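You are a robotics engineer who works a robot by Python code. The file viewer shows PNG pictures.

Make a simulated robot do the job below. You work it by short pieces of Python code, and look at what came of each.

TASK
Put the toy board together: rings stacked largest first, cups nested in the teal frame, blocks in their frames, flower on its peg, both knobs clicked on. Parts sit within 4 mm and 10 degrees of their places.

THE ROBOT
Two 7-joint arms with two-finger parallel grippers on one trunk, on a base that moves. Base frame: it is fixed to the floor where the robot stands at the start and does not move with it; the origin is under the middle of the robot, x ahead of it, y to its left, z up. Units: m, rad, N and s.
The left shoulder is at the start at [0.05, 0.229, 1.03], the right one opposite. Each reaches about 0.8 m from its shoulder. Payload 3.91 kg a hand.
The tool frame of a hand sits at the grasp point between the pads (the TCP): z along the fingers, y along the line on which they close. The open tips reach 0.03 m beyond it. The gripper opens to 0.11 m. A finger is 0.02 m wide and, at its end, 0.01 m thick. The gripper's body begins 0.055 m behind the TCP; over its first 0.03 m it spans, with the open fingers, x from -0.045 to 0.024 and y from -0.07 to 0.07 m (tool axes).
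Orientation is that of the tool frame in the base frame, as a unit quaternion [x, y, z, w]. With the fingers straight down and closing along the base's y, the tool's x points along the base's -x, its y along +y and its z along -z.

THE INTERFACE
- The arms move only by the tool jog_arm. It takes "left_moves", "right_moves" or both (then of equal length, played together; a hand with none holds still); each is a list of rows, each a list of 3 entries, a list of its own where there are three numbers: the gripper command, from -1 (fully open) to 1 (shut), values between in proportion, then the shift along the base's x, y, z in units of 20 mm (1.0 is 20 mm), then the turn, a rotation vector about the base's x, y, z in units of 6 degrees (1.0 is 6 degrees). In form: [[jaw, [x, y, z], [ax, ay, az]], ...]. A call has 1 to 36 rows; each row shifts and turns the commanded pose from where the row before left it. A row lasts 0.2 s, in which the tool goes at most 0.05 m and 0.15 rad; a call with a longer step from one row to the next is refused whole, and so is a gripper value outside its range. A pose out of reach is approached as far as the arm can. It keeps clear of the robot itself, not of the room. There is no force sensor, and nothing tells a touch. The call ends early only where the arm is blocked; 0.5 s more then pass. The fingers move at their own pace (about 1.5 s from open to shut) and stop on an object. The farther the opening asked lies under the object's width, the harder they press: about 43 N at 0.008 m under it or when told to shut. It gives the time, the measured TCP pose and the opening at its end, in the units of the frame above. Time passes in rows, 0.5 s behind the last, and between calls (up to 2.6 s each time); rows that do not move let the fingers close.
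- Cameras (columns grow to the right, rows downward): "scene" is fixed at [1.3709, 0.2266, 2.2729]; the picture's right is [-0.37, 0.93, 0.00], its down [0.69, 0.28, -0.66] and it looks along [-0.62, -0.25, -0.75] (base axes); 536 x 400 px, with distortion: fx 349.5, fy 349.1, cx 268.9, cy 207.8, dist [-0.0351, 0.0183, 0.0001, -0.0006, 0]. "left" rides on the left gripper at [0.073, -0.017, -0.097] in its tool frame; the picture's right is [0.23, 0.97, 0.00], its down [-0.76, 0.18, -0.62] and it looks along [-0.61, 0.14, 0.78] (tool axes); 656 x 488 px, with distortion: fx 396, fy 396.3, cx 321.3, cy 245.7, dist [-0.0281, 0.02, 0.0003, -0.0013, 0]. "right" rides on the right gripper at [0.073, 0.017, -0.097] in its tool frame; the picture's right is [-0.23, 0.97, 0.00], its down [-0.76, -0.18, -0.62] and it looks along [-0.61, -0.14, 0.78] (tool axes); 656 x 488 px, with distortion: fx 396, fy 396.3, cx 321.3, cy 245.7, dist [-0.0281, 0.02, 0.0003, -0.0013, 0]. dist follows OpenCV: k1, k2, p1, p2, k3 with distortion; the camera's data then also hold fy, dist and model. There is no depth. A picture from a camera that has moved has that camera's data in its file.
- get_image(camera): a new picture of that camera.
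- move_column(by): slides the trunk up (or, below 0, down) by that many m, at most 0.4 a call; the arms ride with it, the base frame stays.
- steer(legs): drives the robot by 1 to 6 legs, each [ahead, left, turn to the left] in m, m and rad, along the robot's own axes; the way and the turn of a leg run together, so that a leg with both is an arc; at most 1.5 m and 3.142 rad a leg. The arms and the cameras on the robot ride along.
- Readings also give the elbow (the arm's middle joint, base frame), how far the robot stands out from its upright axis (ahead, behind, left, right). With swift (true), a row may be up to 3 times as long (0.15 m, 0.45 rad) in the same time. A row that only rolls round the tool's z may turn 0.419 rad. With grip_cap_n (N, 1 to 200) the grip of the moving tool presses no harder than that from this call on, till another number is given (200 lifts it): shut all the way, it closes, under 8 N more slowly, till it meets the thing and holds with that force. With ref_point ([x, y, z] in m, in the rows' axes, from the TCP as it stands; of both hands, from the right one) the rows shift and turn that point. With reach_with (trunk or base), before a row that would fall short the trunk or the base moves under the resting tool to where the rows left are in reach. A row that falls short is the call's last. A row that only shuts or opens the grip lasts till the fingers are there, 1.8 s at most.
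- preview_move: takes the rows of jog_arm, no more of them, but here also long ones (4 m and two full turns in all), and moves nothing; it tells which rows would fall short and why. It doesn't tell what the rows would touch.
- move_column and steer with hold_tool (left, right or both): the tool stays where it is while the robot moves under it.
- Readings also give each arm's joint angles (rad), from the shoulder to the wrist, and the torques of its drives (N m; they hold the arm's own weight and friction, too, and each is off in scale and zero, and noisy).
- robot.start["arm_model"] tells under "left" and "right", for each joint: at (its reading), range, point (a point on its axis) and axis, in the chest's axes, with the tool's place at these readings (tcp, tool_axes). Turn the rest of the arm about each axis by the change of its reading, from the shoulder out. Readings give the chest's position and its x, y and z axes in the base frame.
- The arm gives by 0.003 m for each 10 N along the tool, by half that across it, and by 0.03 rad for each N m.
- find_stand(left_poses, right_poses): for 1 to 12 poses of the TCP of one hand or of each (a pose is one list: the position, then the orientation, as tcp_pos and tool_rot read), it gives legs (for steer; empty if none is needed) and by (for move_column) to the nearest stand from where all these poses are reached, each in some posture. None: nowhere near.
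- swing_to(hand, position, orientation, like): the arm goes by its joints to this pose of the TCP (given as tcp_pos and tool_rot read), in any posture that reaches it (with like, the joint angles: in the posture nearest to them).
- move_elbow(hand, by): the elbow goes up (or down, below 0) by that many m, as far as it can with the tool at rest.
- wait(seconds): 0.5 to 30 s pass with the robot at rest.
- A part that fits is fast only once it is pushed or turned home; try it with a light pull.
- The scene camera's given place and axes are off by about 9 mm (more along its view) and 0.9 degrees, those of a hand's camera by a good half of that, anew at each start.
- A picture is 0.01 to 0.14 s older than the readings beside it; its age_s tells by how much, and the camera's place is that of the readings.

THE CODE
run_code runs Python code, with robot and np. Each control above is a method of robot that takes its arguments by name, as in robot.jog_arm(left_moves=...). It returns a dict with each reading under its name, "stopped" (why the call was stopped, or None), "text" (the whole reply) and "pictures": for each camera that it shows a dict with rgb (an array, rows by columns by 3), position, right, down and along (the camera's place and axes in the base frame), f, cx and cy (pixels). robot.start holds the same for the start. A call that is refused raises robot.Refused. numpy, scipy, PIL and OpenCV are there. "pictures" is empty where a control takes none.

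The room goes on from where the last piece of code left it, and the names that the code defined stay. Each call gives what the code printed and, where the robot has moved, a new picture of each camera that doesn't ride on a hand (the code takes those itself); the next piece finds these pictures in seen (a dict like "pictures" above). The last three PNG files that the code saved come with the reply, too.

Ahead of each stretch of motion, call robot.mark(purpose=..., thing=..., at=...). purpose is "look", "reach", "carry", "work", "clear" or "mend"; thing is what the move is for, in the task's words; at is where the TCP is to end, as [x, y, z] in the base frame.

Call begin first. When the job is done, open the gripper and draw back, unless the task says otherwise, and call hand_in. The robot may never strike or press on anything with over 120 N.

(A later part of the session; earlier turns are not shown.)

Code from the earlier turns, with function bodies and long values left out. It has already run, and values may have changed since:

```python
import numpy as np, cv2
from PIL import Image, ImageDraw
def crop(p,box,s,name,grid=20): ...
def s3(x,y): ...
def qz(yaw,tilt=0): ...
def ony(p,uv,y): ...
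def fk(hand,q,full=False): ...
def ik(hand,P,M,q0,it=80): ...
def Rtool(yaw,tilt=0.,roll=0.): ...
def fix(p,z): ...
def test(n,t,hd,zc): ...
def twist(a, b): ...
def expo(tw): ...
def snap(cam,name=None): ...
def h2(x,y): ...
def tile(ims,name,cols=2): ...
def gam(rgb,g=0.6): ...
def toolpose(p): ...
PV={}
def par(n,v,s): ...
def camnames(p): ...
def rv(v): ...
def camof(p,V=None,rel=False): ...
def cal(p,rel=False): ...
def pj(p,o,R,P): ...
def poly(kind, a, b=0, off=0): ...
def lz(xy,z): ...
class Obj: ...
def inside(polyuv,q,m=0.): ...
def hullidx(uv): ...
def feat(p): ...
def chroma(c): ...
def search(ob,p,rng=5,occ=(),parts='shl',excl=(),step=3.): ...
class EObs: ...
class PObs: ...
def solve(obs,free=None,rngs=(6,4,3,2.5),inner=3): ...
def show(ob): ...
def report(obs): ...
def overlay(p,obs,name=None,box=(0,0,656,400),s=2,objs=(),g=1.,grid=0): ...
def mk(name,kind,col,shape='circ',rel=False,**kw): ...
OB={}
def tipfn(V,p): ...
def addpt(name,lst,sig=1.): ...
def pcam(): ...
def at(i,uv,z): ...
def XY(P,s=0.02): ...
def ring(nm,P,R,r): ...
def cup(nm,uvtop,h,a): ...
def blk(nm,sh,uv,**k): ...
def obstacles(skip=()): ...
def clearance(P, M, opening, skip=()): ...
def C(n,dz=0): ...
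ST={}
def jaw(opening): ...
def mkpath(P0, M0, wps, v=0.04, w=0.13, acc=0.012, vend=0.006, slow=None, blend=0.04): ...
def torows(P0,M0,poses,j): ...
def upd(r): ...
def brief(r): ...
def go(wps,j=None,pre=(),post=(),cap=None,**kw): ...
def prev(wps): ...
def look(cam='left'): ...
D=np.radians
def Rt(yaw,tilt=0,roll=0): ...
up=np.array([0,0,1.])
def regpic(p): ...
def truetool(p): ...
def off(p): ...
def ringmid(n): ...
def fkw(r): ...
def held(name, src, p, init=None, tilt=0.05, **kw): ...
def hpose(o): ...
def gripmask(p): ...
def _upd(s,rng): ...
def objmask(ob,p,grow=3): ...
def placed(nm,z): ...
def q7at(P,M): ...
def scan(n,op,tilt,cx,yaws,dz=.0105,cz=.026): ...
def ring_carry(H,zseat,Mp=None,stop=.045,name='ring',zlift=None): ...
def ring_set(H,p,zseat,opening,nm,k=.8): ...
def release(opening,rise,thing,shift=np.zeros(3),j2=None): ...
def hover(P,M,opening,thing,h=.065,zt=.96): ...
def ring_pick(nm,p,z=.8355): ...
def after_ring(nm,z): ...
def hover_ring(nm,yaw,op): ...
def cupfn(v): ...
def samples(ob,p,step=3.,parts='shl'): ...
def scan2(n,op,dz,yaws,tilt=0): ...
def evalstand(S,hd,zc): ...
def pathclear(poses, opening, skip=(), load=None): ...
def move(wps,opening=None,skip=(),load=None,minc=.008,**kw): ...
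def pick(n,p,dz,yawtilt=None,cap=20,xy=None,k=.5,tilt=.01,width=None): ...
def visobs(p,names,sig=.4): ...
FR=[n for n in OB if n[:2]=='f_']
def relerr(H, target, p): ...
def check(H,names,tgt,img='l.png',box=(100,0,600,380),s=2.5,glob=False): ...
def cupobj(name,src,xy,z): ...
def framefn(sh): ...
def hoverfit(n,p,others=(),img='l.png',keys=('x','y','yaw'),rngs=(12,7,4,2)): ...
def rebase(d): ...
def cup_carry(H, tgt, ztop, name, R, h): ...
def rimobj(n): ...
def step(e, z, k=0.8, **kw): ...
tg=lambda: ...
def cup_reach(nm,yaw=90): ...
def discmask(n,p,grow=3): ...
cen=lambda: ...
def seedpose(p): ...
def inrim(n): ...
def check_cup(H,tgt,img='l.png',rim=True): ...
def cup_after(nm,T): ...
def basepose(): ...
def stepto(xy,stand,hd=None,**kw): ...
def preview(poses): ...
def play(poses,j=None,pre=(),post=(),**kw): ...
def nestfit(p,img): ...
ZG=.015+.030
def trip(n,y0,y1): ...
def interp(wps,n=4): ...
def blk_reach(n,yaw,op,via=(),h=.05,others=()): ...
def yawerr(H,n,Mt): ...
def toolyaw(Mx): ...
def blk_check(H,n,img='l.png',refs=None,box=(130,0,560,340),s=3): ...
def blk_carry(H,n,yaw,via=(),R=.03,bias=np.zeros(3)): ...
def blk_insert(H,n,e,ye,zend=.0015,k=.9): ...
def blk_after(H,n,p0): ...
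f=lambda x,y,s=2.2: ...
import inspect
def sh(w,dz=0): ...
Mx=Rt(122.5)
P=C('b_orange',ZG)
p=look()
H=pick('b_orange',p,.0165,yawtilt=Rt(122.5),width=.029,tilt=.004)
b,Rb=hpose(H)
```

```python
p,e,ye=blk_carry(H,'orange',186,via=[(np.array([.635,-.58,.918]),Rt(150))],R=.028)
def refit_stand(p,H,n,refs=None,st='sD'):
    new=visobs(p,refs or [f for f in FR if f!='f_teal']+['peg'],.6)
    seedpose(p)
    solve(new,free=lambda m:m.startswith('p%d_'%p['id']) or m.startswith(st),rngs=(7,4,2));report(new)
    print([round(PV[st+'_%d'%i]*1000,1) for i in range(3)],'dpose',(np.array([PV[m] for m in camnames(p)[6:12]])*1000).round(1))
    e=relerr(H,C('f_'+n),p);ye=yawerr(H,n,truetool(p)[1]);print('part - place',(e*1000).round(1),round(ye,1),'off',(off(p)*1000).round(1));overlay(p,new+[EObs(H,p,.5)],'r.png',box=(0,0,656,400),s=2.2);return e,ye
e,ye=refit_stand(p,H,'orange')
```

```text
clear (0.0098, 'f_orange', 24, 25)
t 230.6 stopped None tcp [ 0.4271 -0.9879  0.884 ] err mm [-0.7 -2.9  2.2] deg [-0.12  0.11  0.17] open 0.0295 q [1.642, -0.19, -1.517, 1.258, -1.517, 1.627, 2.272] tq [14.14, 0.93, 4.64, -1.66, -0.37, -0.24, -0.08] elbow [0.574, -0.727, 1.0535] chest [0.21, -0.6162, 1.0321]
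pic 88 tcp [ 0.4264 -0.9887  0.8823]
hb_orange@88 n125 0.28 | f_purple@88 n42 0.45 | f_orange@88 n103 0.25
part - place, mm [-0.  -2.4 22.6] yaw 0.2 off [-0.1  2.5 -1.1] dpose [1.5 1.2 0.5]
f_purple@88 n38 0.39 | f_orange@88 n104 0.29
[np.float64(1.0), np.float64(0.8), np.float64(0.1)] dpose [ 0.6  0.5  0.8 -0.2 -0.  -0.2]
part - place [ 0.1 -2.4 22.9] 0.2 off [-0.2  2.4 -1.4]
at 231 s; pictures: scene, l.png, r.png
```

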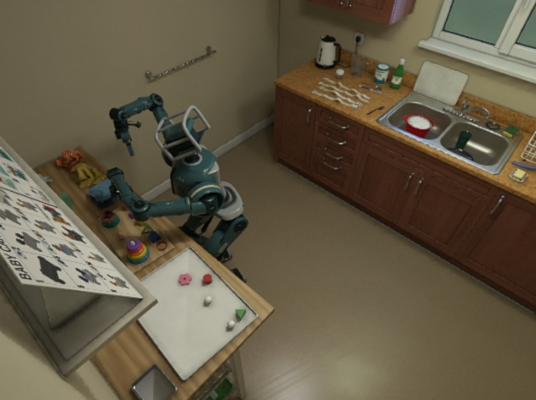

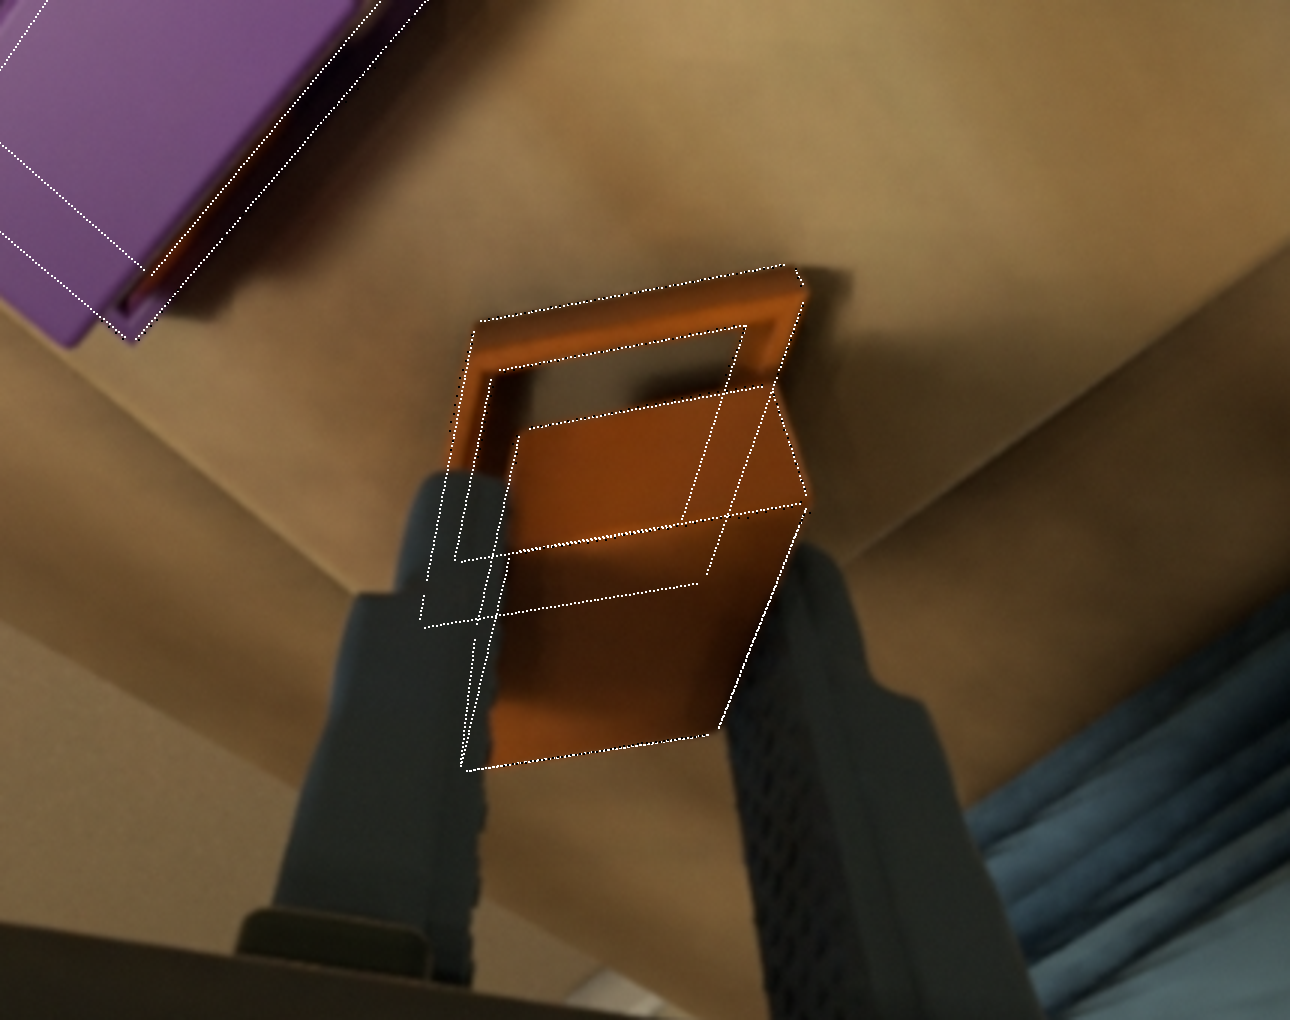

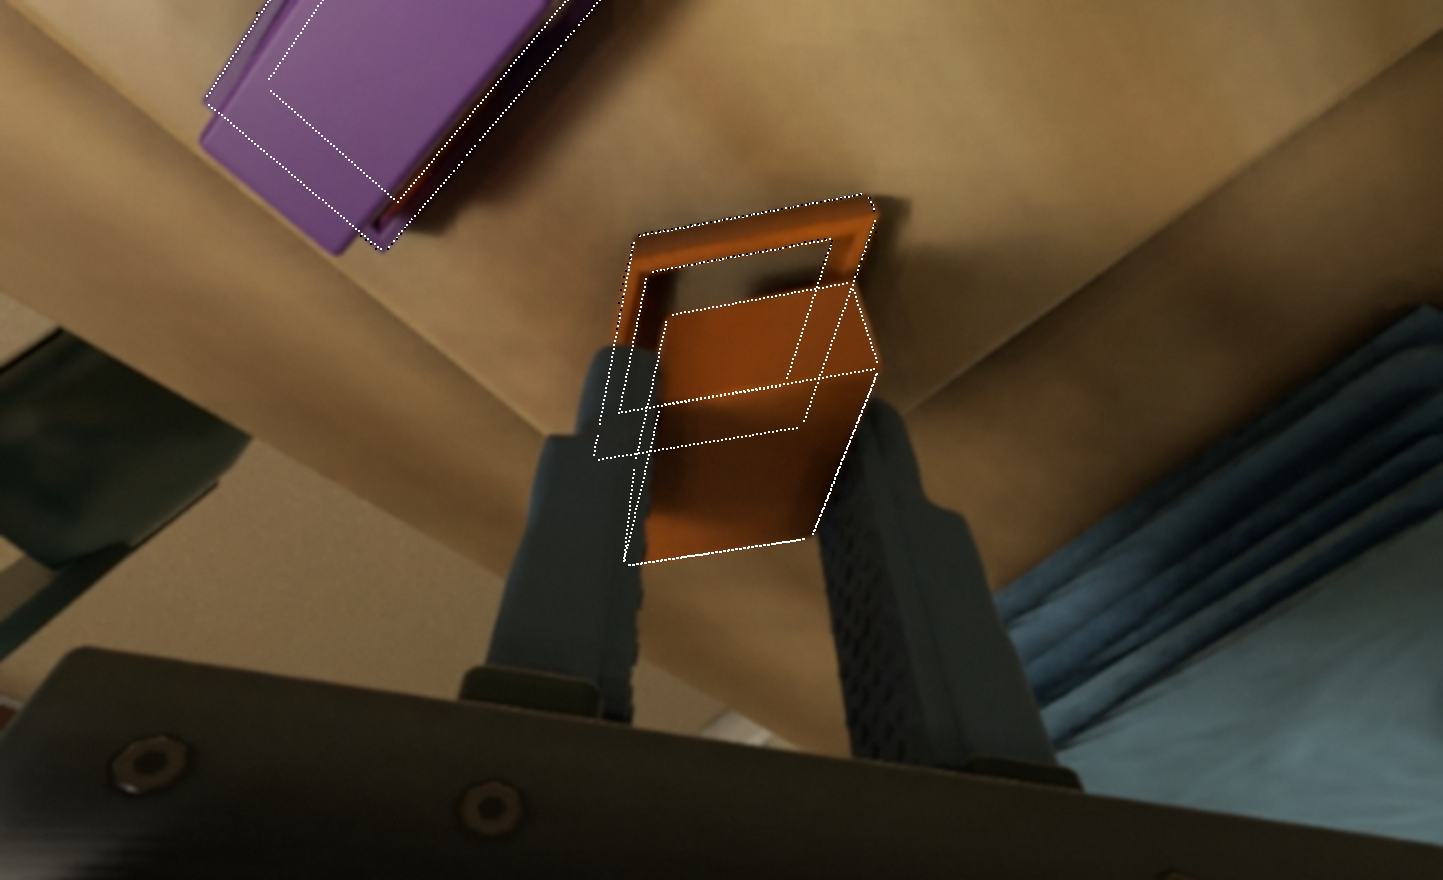

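```python
p,e,ye=blk_insert(H,'orange',e,ye,zend=.002,k=.85)
```

```text
t 231.6 stopped None tcp [ 0.4262 -0.9838  0.862 ] err mm [-1.4 -0.8  1.2] deg [-0.12  0.11  0.05] open 0.0295 q [1.607, -0.176, -1.546, 1.29, -1.541, 1.595, 2.286] tq [14.5, 0.67, 4.95, -0.79, -0.29, -0.26, -0.04] elbow [0.5765, -0.7246, 1.0456] chest [0.21, -0.6162, 1.0321]
pic 89 tcp [ 0.4258 -0.9841  0.8615]
hb_orange@89 n115 0.47 | f_purple@89 n68 0.36 | f_orange@89 n63 0.12
part - place, mm [0.4 2.1 2.1] yaw 0.0 off [-0.2  0.3 -0.9] dpose [ 1.1 -0.1  0.2]
at 232 s; pictures: scene, r.png
```

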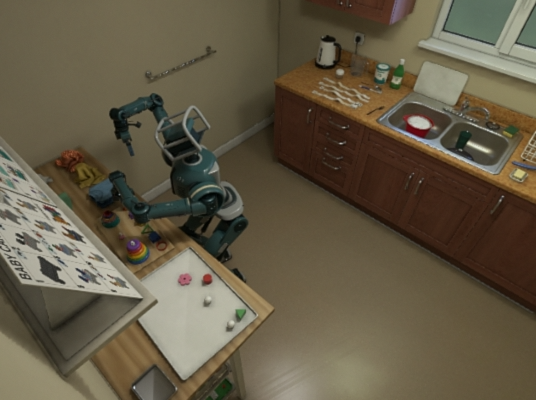

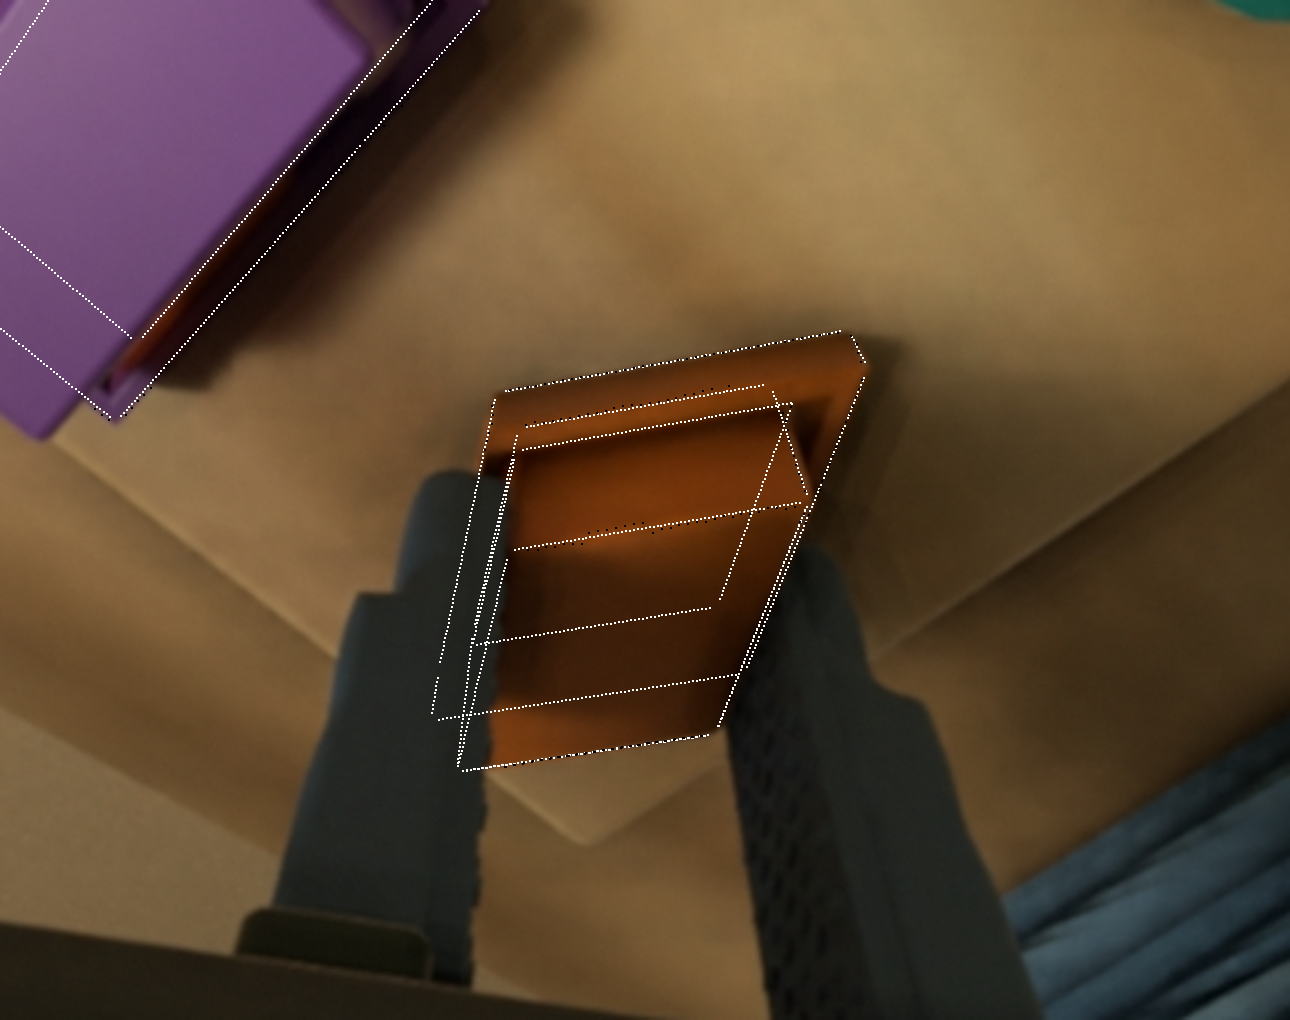

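```python
go([(ST['P']+[0,-.0009,-.001],ST['M'])],v=.003,vend=.003)
p0=look();seedpose(p0)
release(.043,.05,'orange block')
p=blk_after(H,'orange',p0)
```

```text
t 232.0 stopped None tcp [ 0.426  -0.9838  0.8616] err mm [-1.6  0.1  1.8] deg [-0.12  0.11  0.05] open 0.0295 q [1.607, -0.176, -1.548, 1.29, -1.541, 1.593, 2.286] tq [13.53, 0.59, 4.28, -1.64, -0.19, -0.05, -0.1] elbow [0.5793, -0.7241, 1.0444] chest [0.2099, -0.6161, 1.0321]
pic 90 tcp [ 0.4255 -0.984   0.861 ]
t 233.4 stopped None tcp [ 0.4256 -0.9823  0.9114] err mm [-2.   1.6  1.6] deg [-0.12  0.11  0.05] open 0.0432 q [1.688, -0.178, -1.48, 1.279, -1.48, 1.667, 2.286] tq [14.42, 2.12, 4.64, -1.6, -0.23, -0.14, -0.04] elbow [0.5773, -0.7218, 1.0678] chest [0.2099, -0.6161, 1.032]
pic 91 tcp [ 0.4256 -0.9817  0.9108]
f_purple@91 n49 0.21 | f_orange@91 n92 0.24 | p_orange@91 n66 0.58
orange from its place, mm [-1.5  3.1  0. ] yaw 2.3
at 233 s; pictures: scene, l.png
```

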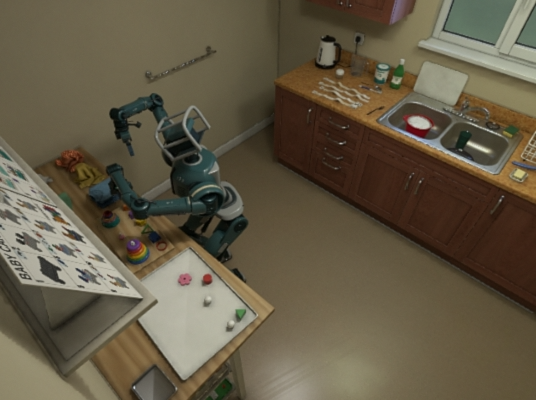

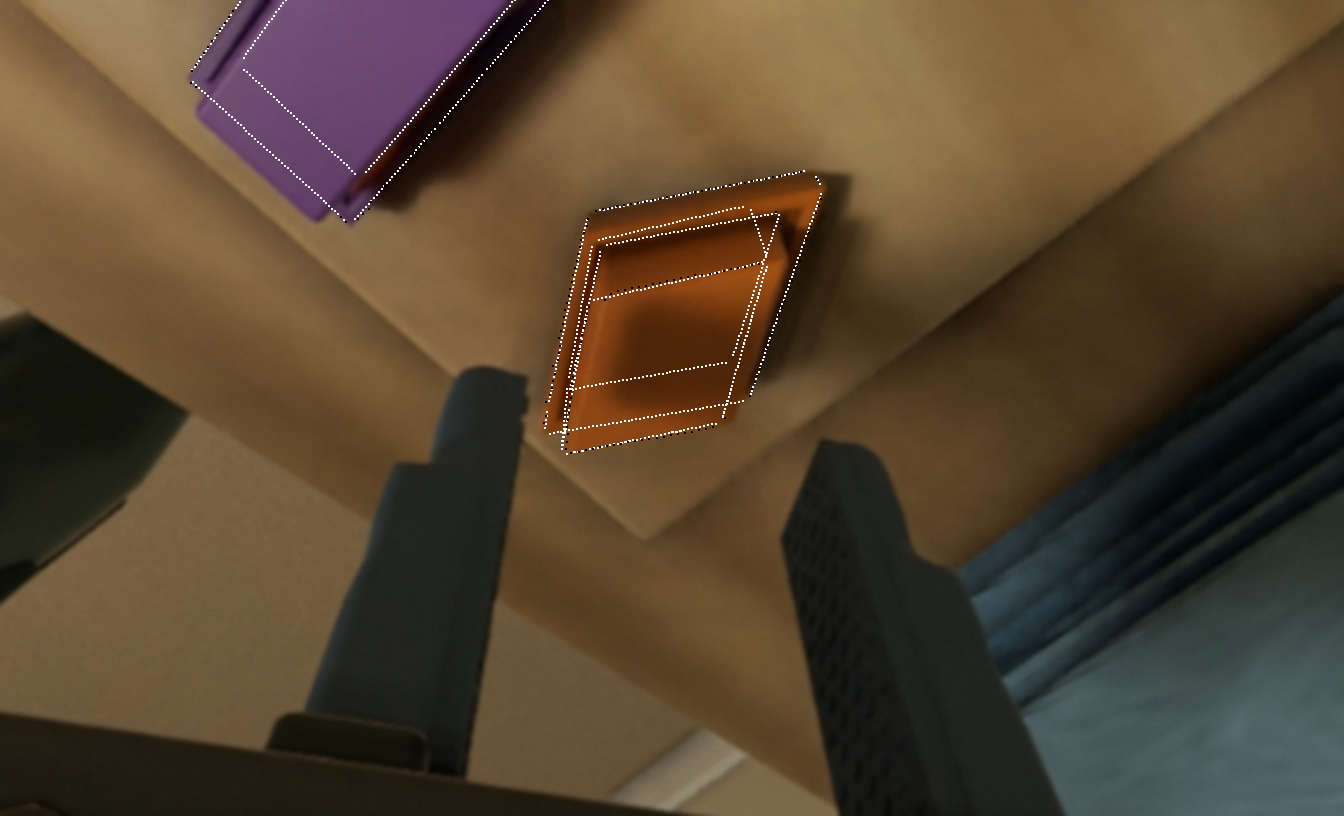

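```python
im=Image.fromarray(np.clip((p['rgb'].astype(float)/255)**.7*300,0,255).astype(np.uint8))
box=(270,60,420,200);im.crop(box).resize((1200,1120),Image.BICUBIC).save('a.png')
o=OB['p_orange'];PV['p_orange.x'],PV['p_orange.y']=PV['f_orange.x'],PV['f_orange.y']+.001;PV['p_orange.yaw']=PV['f_orange.yaw']
oo,R=camof(p,None,False);print(((pj(p,oo,R,o.geo()[0][1])-box[:2]+.5)*8).round(0))
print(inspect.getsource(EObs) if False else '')
```

```text
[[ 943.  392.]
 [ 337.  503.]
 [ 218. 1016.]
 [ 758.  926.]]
at 233 s; pictures: a.png
```

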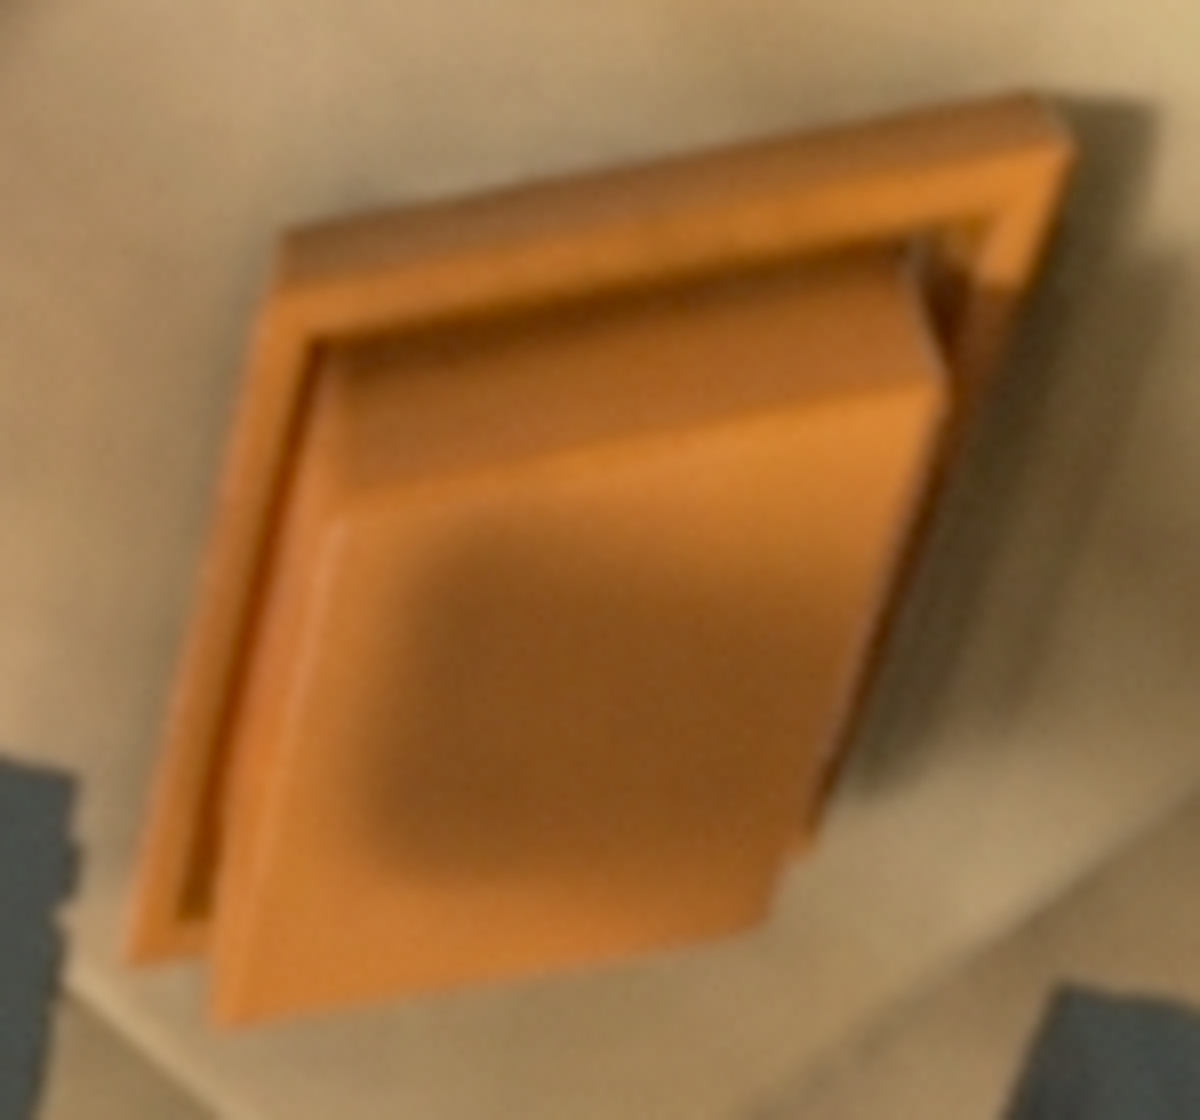

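```python
for y in range(60,190,15):
    print(y,clearance(C('b_red',ZG),Rt(y),.06,['b_red']),clearance(C('f_red',ZG),Rt(y),.056,['f_red']))
for y in (63.1,123.1,183.1):
    for k in range(3):
        a=PV['f_green.yaw']+k*2*np.pi/3
        if abs(np.sin(a-D(y+90)))<.1:
            P=C('f_green',ZG)+.00675*np.array([np.cos(a),np.sin(a),0]);print(y,np.degrees(a),clearance(P,Rt(y),.054,['f_green']))
print(np.degrees(PV['f_green.yaw']))
```

```text
60 (np.float64(0.0144), 'rim') (np.float64(0.0181), 's_purple')
75 (np.float64(0.0141), 'rim') (np.float64(0.018), 's_purple')
90 (np.float64(0.0147), 'rim') (np.float64(0.0225), 'f_blue')
105 (np.float64(0.0179), 'rim') (np.float64(0.0148), 'f_blue')
120 (np.float64(0.0238), 'rim') (np.float64(0.0103), 'f_blue')
135 (np.float64(0.0318), 'rim') (np.float64(0.008400000000000001), 'f_blue')
150 (np.float64(0.0416), 'rim') (np.float64(0.0089), 'f_blue')
165 (np.float64(0.037), 'flower0') (np.float64(0.008400000000000001), 'f_blue')
180 (np.float64(0.0293), 'rim') (np.float64(0.009), 'f_blue')
63.1 -26.950856914319495 (np.float64(0.0365), 'f_yellow')
123.1 213.04914308568047 (np.float64(0.0038), 'f_yellow')
183.1 93.0491430856805 (np.float64(0.0050999999999999995), 'f_blue')
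-26.950856914319495
at 233 s; pictures: none, as the robot has not moved
```

```python
Mx=Rt(105);P=C('b_red',ZG);robot.mark(purpose='reach',thing='red block',at=P.tolist())
move([(np.array([.635,-.58,.925]),Rt(130)),(np.r_[P[:2]+[-.003,-.02],.925],Mx),(P+up*.05,Mx)],.06,blend=[.08,.03],minc=.018)
p=look();seedpose(p);hoverfit('b_red',p,[],rngs=(10,6,3,2))
overlay(p,[],'r.png',box=(0,0,656,400),s=2.2,objs=[OB[n] for n in ['flower0','k2','k1']])
```

```text
clear (0.0356, 'b_red', 19, 20)
t 237.9 stopped None tcp [ 0.6726 -0.3542  0.8994] err mm [-1.  -0.1  1.6] deg [-0.07 -0.09  0.02] open 0.06 q [1.473, 2.187, -1.293, 2.217, -1.405, 1.689, -0.562] tq [-0.27, 1.4, 4.39, -1.87, -0.26, -0.18, 0.02] elbow [0.4427, -0.1648, 1.0497] chest [0.2087, -0.6169, 1.0278]
pic 92 tcp [ 0.6721 -0.3547  0.901 ]
b_red@92 n195 0.29
b_red     x=674.1(0.1) y=-353.8(0.1) z=802.8(0.4) h=30.7(0.1) a=20.5(0.1)
off [ 0.0002 -0.0005 -0.0024]
at 238 s; pictures: scene, l.png, r.png
```

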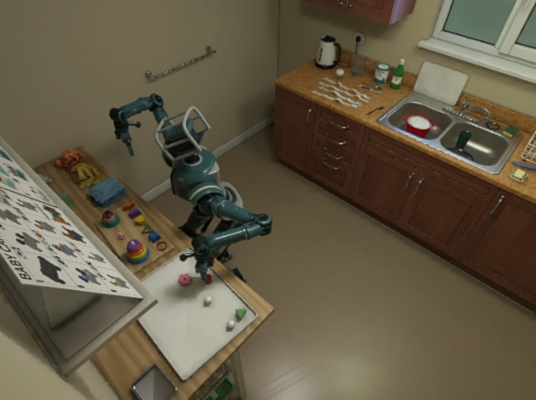

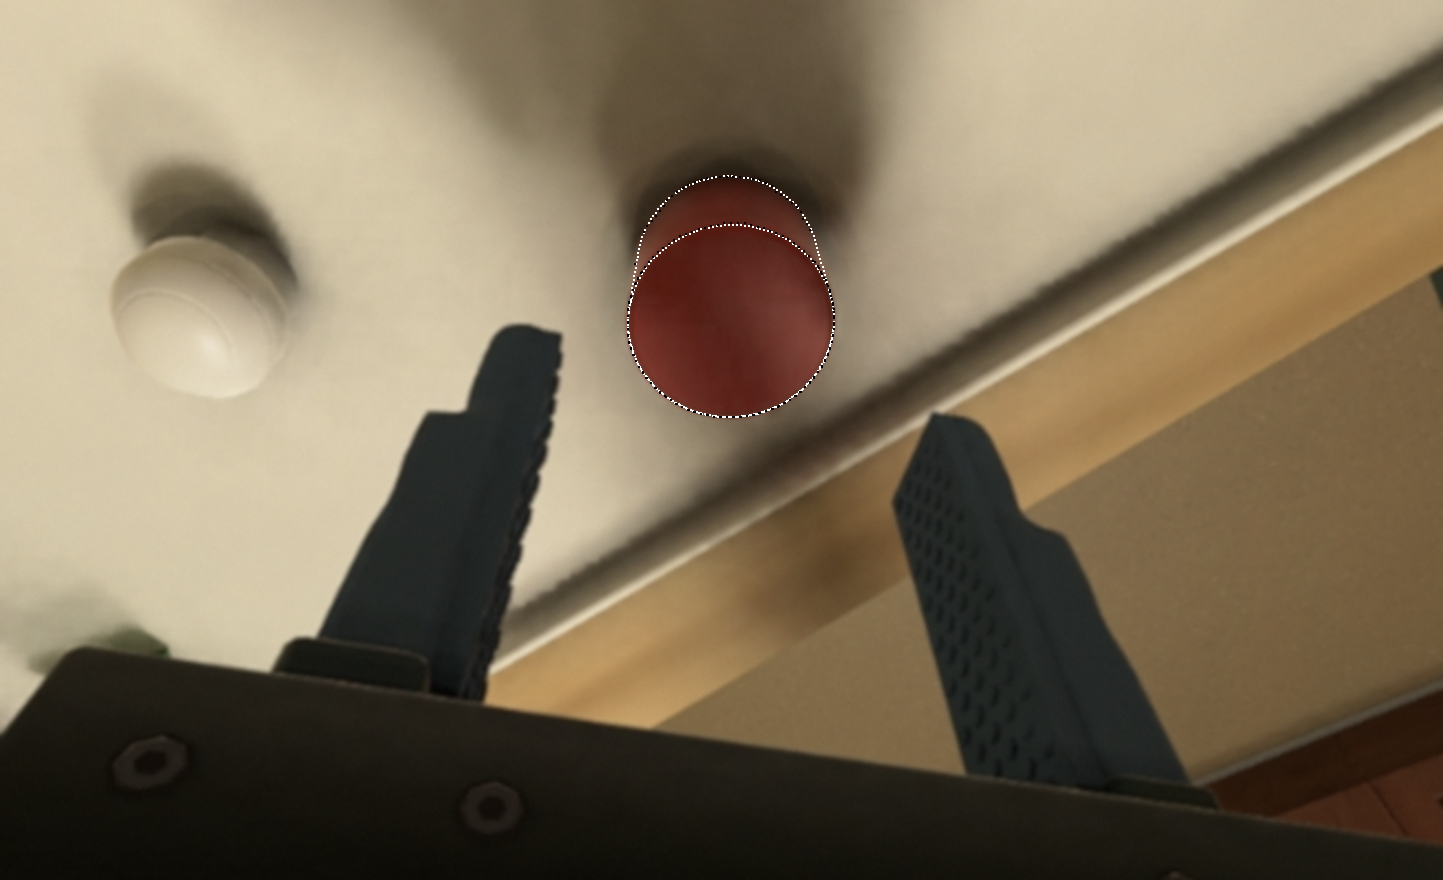

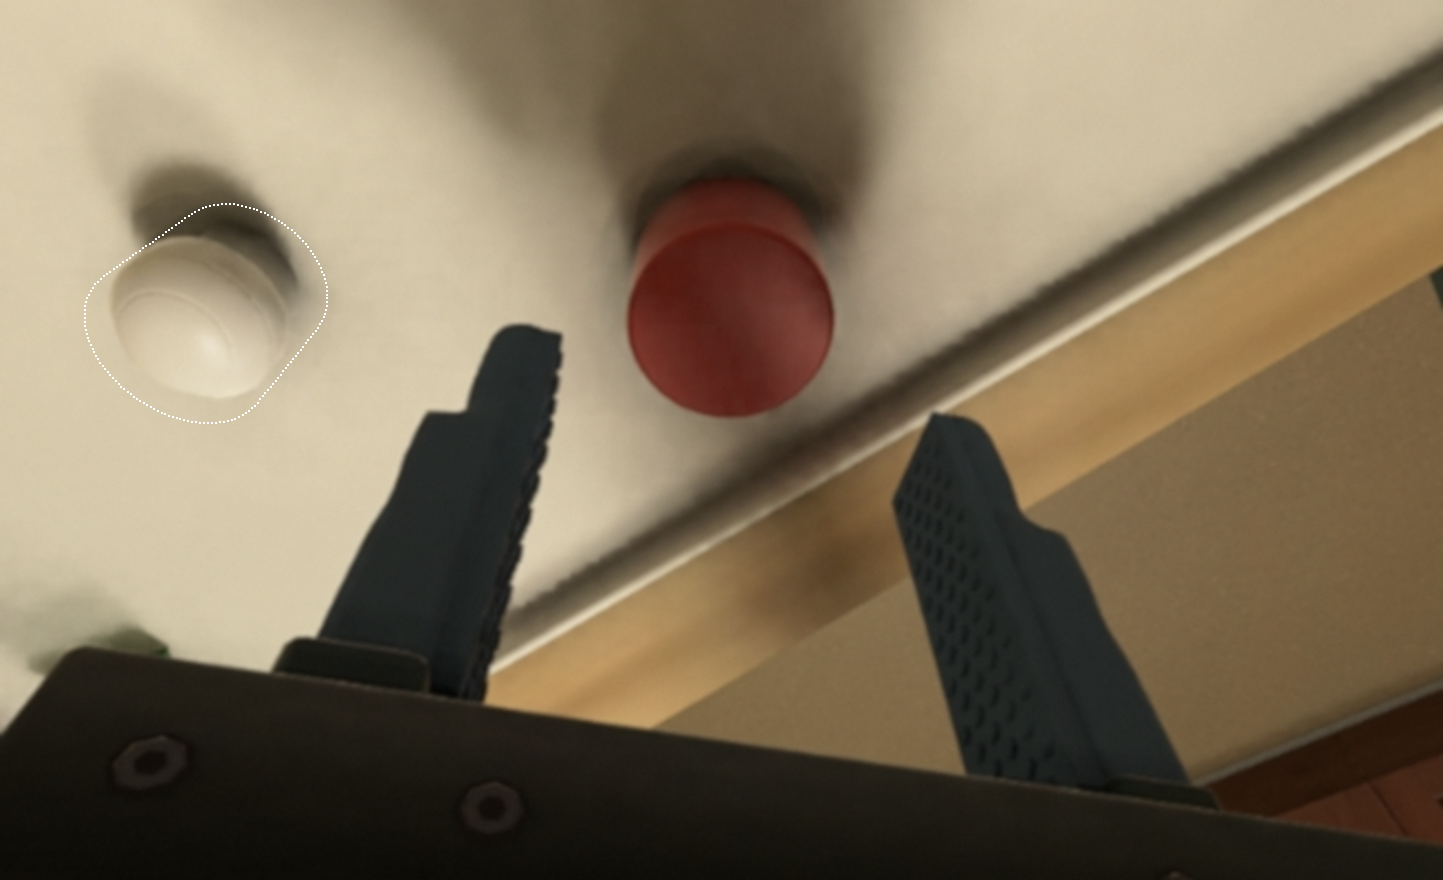

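```python
H=pick('b_red',p,.0165,width=.041,tilt=.004)
p,e,ye=blk_carry(H,'red',98,via=[(np.array([.645,-.55,.92]),Rt(100))],R=.021)
```

```text
clear (0.0193, 'rim', 4, 5)
t 240.8 stopped None tcp [ 0.6743 -0.3542  0.8478] err mm [ 0.1 -0.2  0.4] deg [-0.07 -0.09  0.02] open 0.0409 q [1.449, 2.196, -1.47, 2.236, -1.513, 1.524, -0.567] tq [-0.11, 2.04, 3.72, -1.25, -0.24, -0.23, -0.14] elbow [0.4412, -0.1668, 1.0482] chest [0.2097, -0.6168, 1.0273]
pic 93 tcp [ 0.6737 -0.3536  0.8478]
hb_red    x=0.1(0.2) y=0.2(0.1) z=-45.3(0.3) h=30.7(0.1) a=20.5(0.1) rx=0.1(0.2) ry=-0.2(0.2) yaw=-105.1(0.0)
hb_red@93 n159 0.21
clear (0.0102, 'f_red', 13, 14)
t 244.0 stopped None tcp [ 0.5869 -0.6618  0.88  ] err mm [-2.1  1.8 -0. ] deg [-0.06 -0.25  0.44] open 0.0409 q [1.396, 1.033, -1.218, 2.351, -1.494, 1.777, 0.583] tq [10.06, 1.95, 3.65, -1.11, -0.26, -0.28, -0.18] elbow [0.6912, -0.3918, 1.008] chest [0.2101, -0.6176, 1.03]
pic 94 tcp [ 0.5863 -0.6624  0.8793]
hb_red@94 n154 0.18 | f_red@94 n117 0.68 | f_blue@94 n79 0.55
part - place, mm [-0.8  0.1 22.5] yaw 0.0 off [ 1.1 -0.8  0.4] dpose [ 0.6 -1.2  0.3]
at 244 s; pictures: scene, r.png, l.png
```

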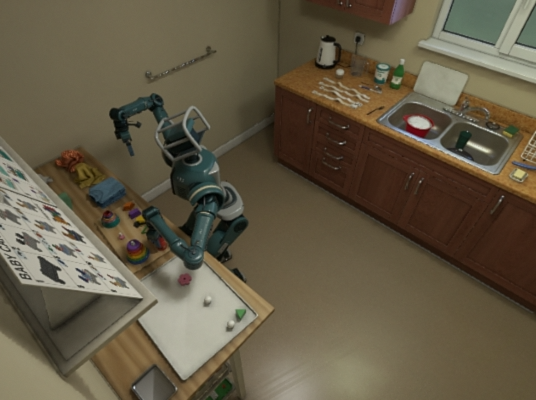

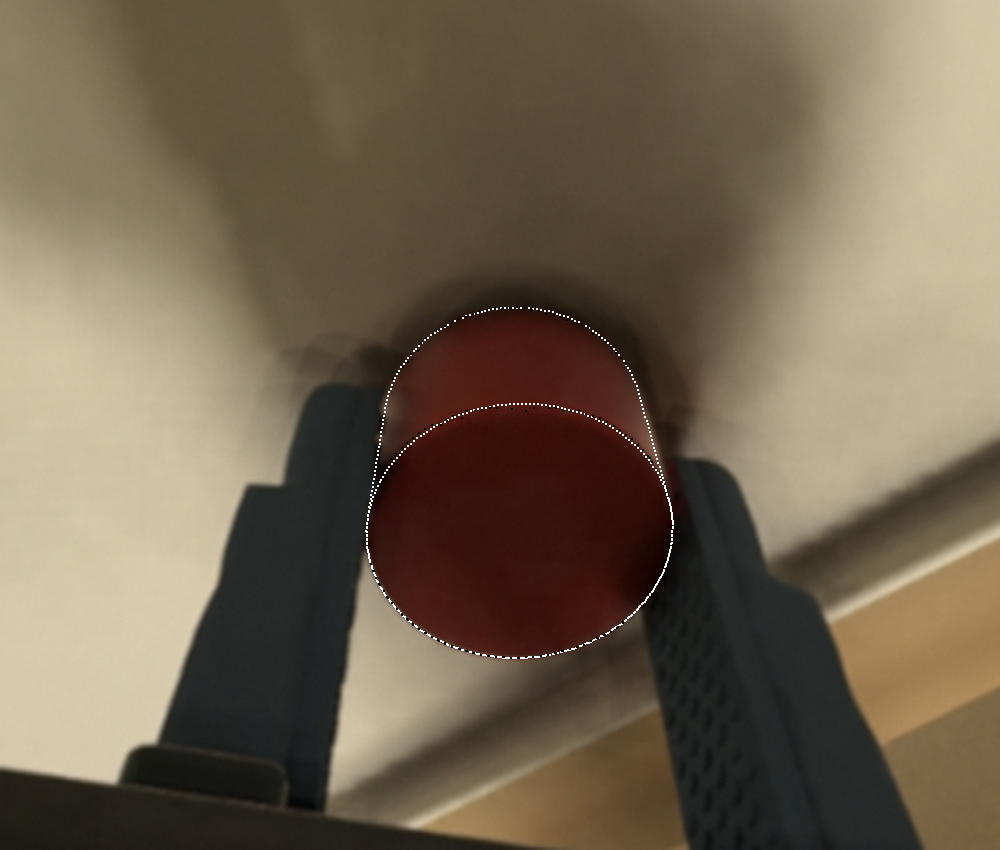

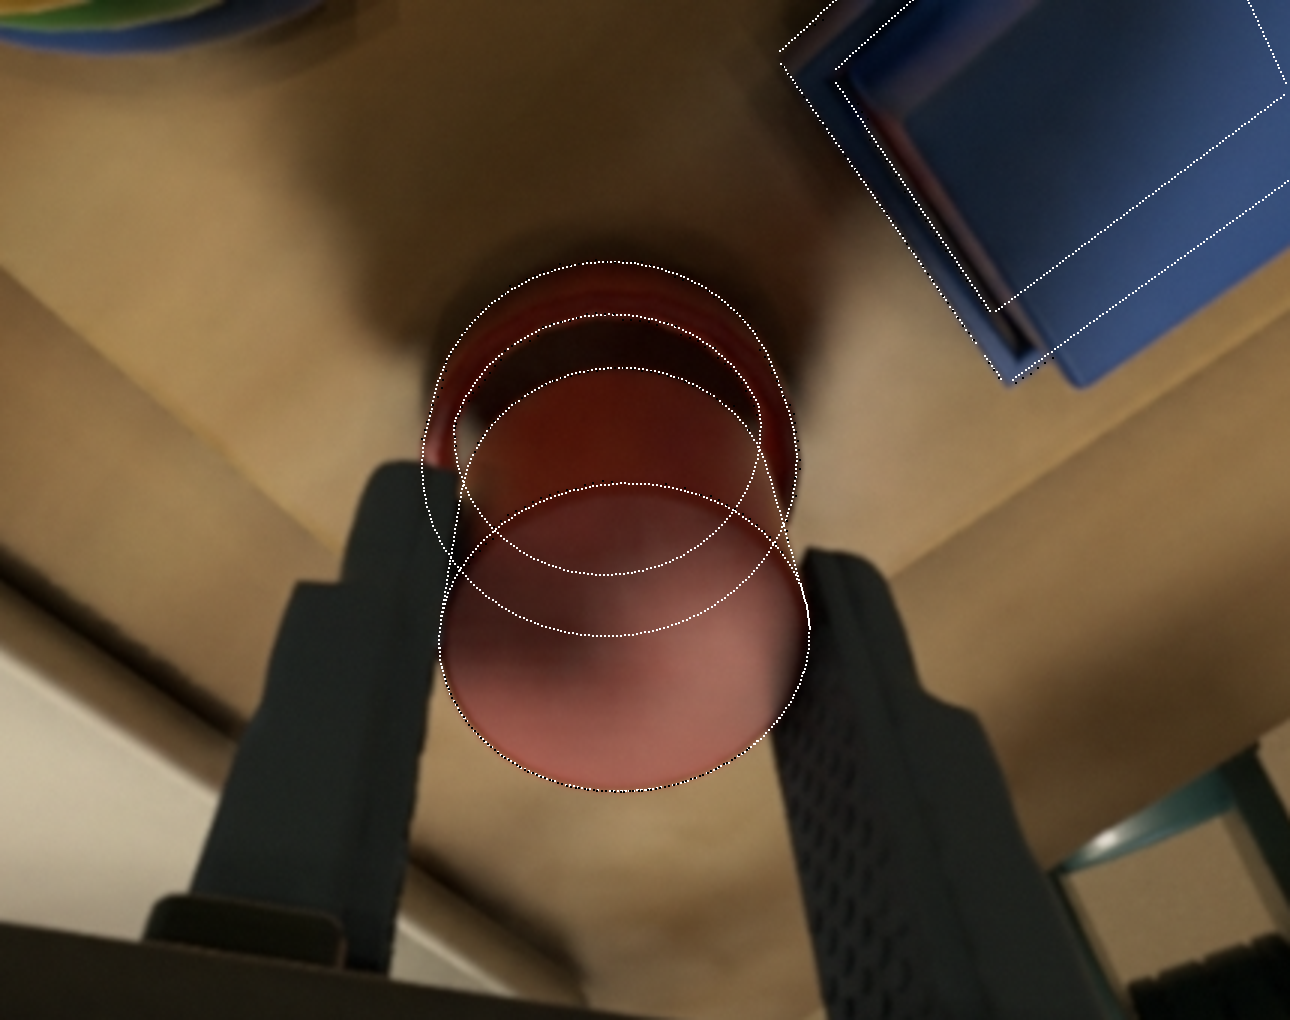

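```python
p,e,ye=blk_insert(H,'red',e,ye,zend=.0016,k=.6)
```

```text
t 245.1 stopped None tcp [ 0.5888 -0.662   0.8604] err mm [-0.7  1.6  1.3] deg [-0.06 -0.25  0.28] open 0.0409 q [1.349, 1.042, -1.246, 2.354, -1.56, 1.744, 0.565] tq [8.38, 1.83, 3.04, -0.67, -0.37, -0.41, -0.12] elbow [0.6894, -0.386, 0.998] chest [0.2099, -0.6174, 1.0301]
pic 95 tcp [ 0.5892 -0.662   0.8605]
hb_red@95 n133 0.18 | f_red@95 n68 0.45 | f_blue@95 n95 0.66
part - place, mm [ 1.  -0.2  3.2] yaw 0.0 off [-0.1 -0.7 -1. ] dpose [-0.7 -1.7 -0.4]
at 245 s; pictures: scene, r.png
```

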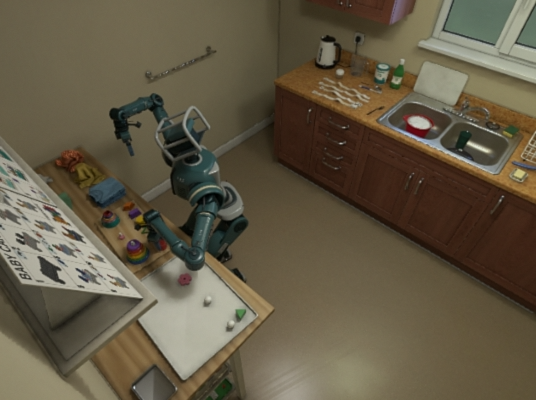

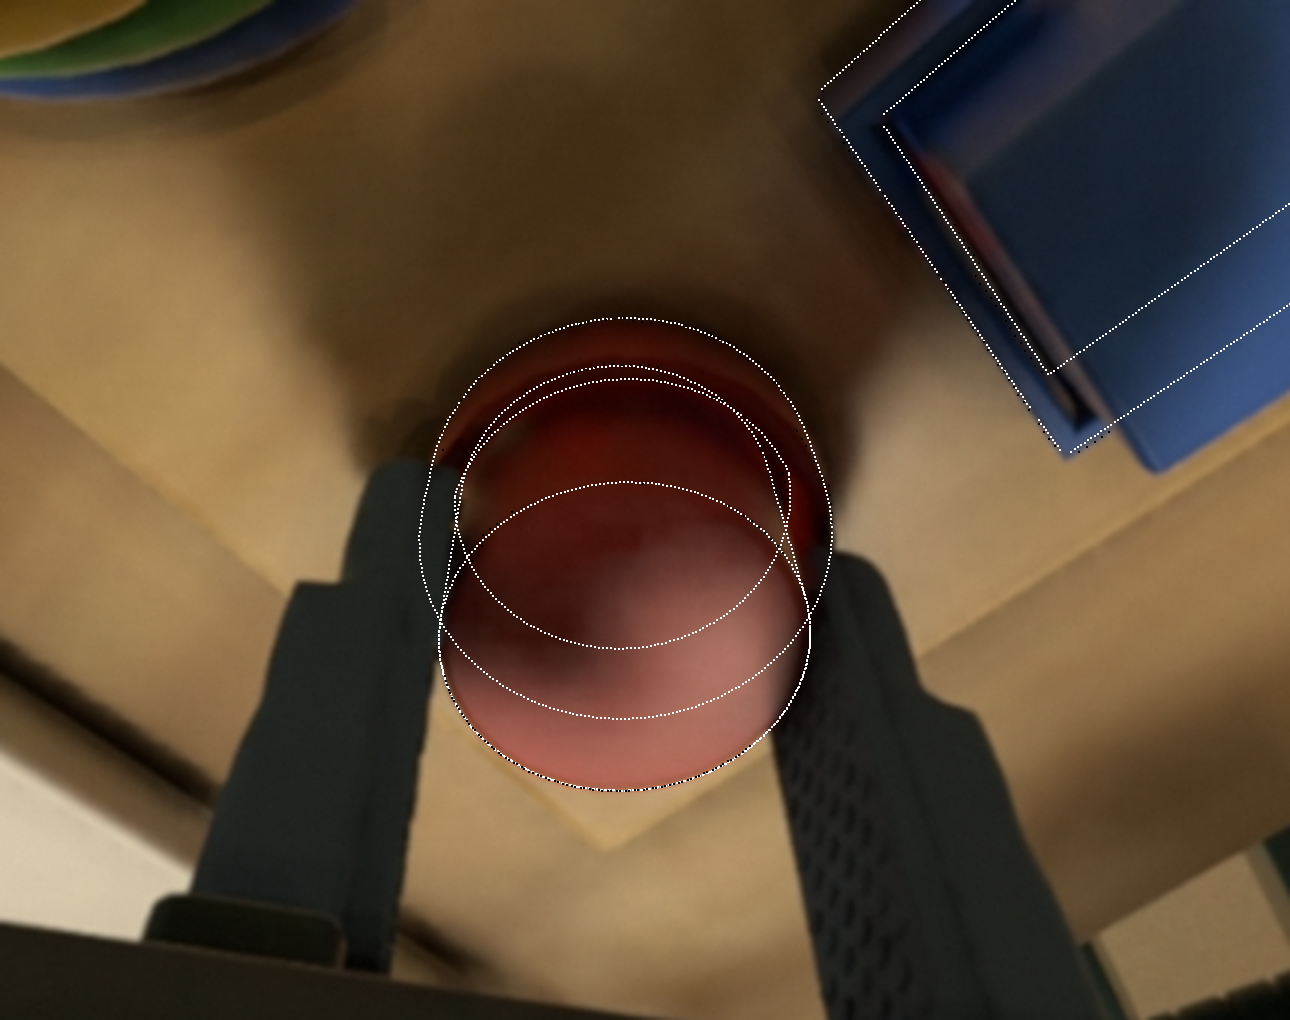

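```python
p0=p
release(.055,.05,'red block')
p=blk_after(H,'red',p0)
```

```text
t 246.6 stopped None tcp [ 0.5895 -0.6634  0.9118] err mm [0.  0.2 2.7] deg [-0.14 -0.33  0.28] open 0.0551 q [1.491, 1.016, -1.19, 2.316, -1.393, 1.827, 0.585] tq [9.64, 0.4, 3.48, -2.72, -0.3, -0.13, -0.05] elbow [0.6951, -0.3936, 1.0198] chest [0.2101, -0.6178, 1.0303]
pic 96 tcp [ 0.5894 -0.6632  0.9119]
f_red@96 n69 0.82 | f_blue@96 n68 0.25 | p_red@96 n92 0.23
red from its place, mm [-0.2  2.1  0. ] yaw 0
at 247 s; pictures: scene, l.png
```

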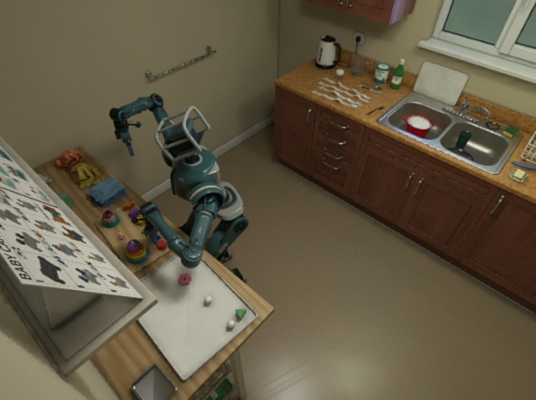

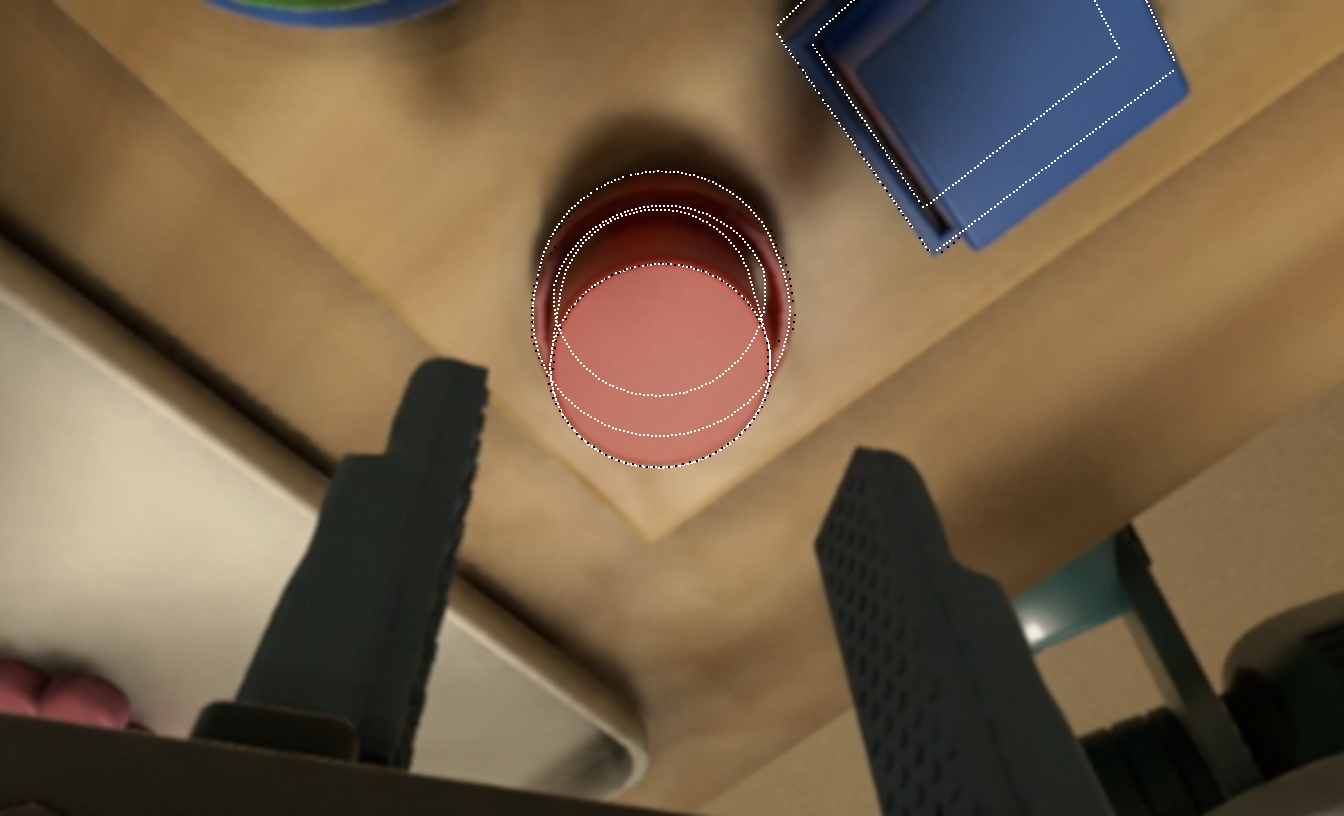

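```python
def gxy(): a=PV['b_green.yaw'];return .00675*np.array([np.cos(a),np.sin(a)])
Mx=Rt(np.degrees(PV['b_green.yaw'])+90);P=C('b_green',ZG)+np.r_[gxy(),0];robot.mark(purpose='reach',thing='green block',at=P.tolist())
move([(np.array([.66,-.52,.925]),Rt(103)),(np.r_[P[:2]+[-.006,-.02],.925],Mx),(P+up*.05,Mx)],.056,blend=[.08,.03],minc=.018)
p=look();seedpose(p);hoverfit('b_green',p,[],rngs=(10,6,3,2))
overlay(p,[],'r.png',box=(0,0,656,400),s=2.2,objs=[OB[n] for n in ['flower0','k2','k1']])
```

```text
clear (0.0323, 'k1', 16, 17)
t 250.5 stopped None tcp [ 0.7791 -0.1339  0.9003] err mm [-1.1  1.7  2.5] deg [ 0.03  0.25 -0.01] open 0.0559 q [1.339, 2.053, -1.316, 1.262, -1.485, 1.655, -1.276] tq [0.0, 4.54, 4.9, -1.0, -0.29, -0.32, -0.03] elbow [0.4784, -0.178, 1.0629] chest [0.2101, -0.6179, 1.0307]
pic 97 tcp [ 0.7793 -0.1343  0.8984]
b_green@97 n207 0.13
b_green   x=775.5(0.1) y=-135.3(0.1) z=802.8(0.4) h=30.7(0.1) a=13.5(0.1) yaw=21.2(0.4)
off [-0.     -0.0024 -0.0015]
at 251 s; pictures: scene, l.png, r.png
```

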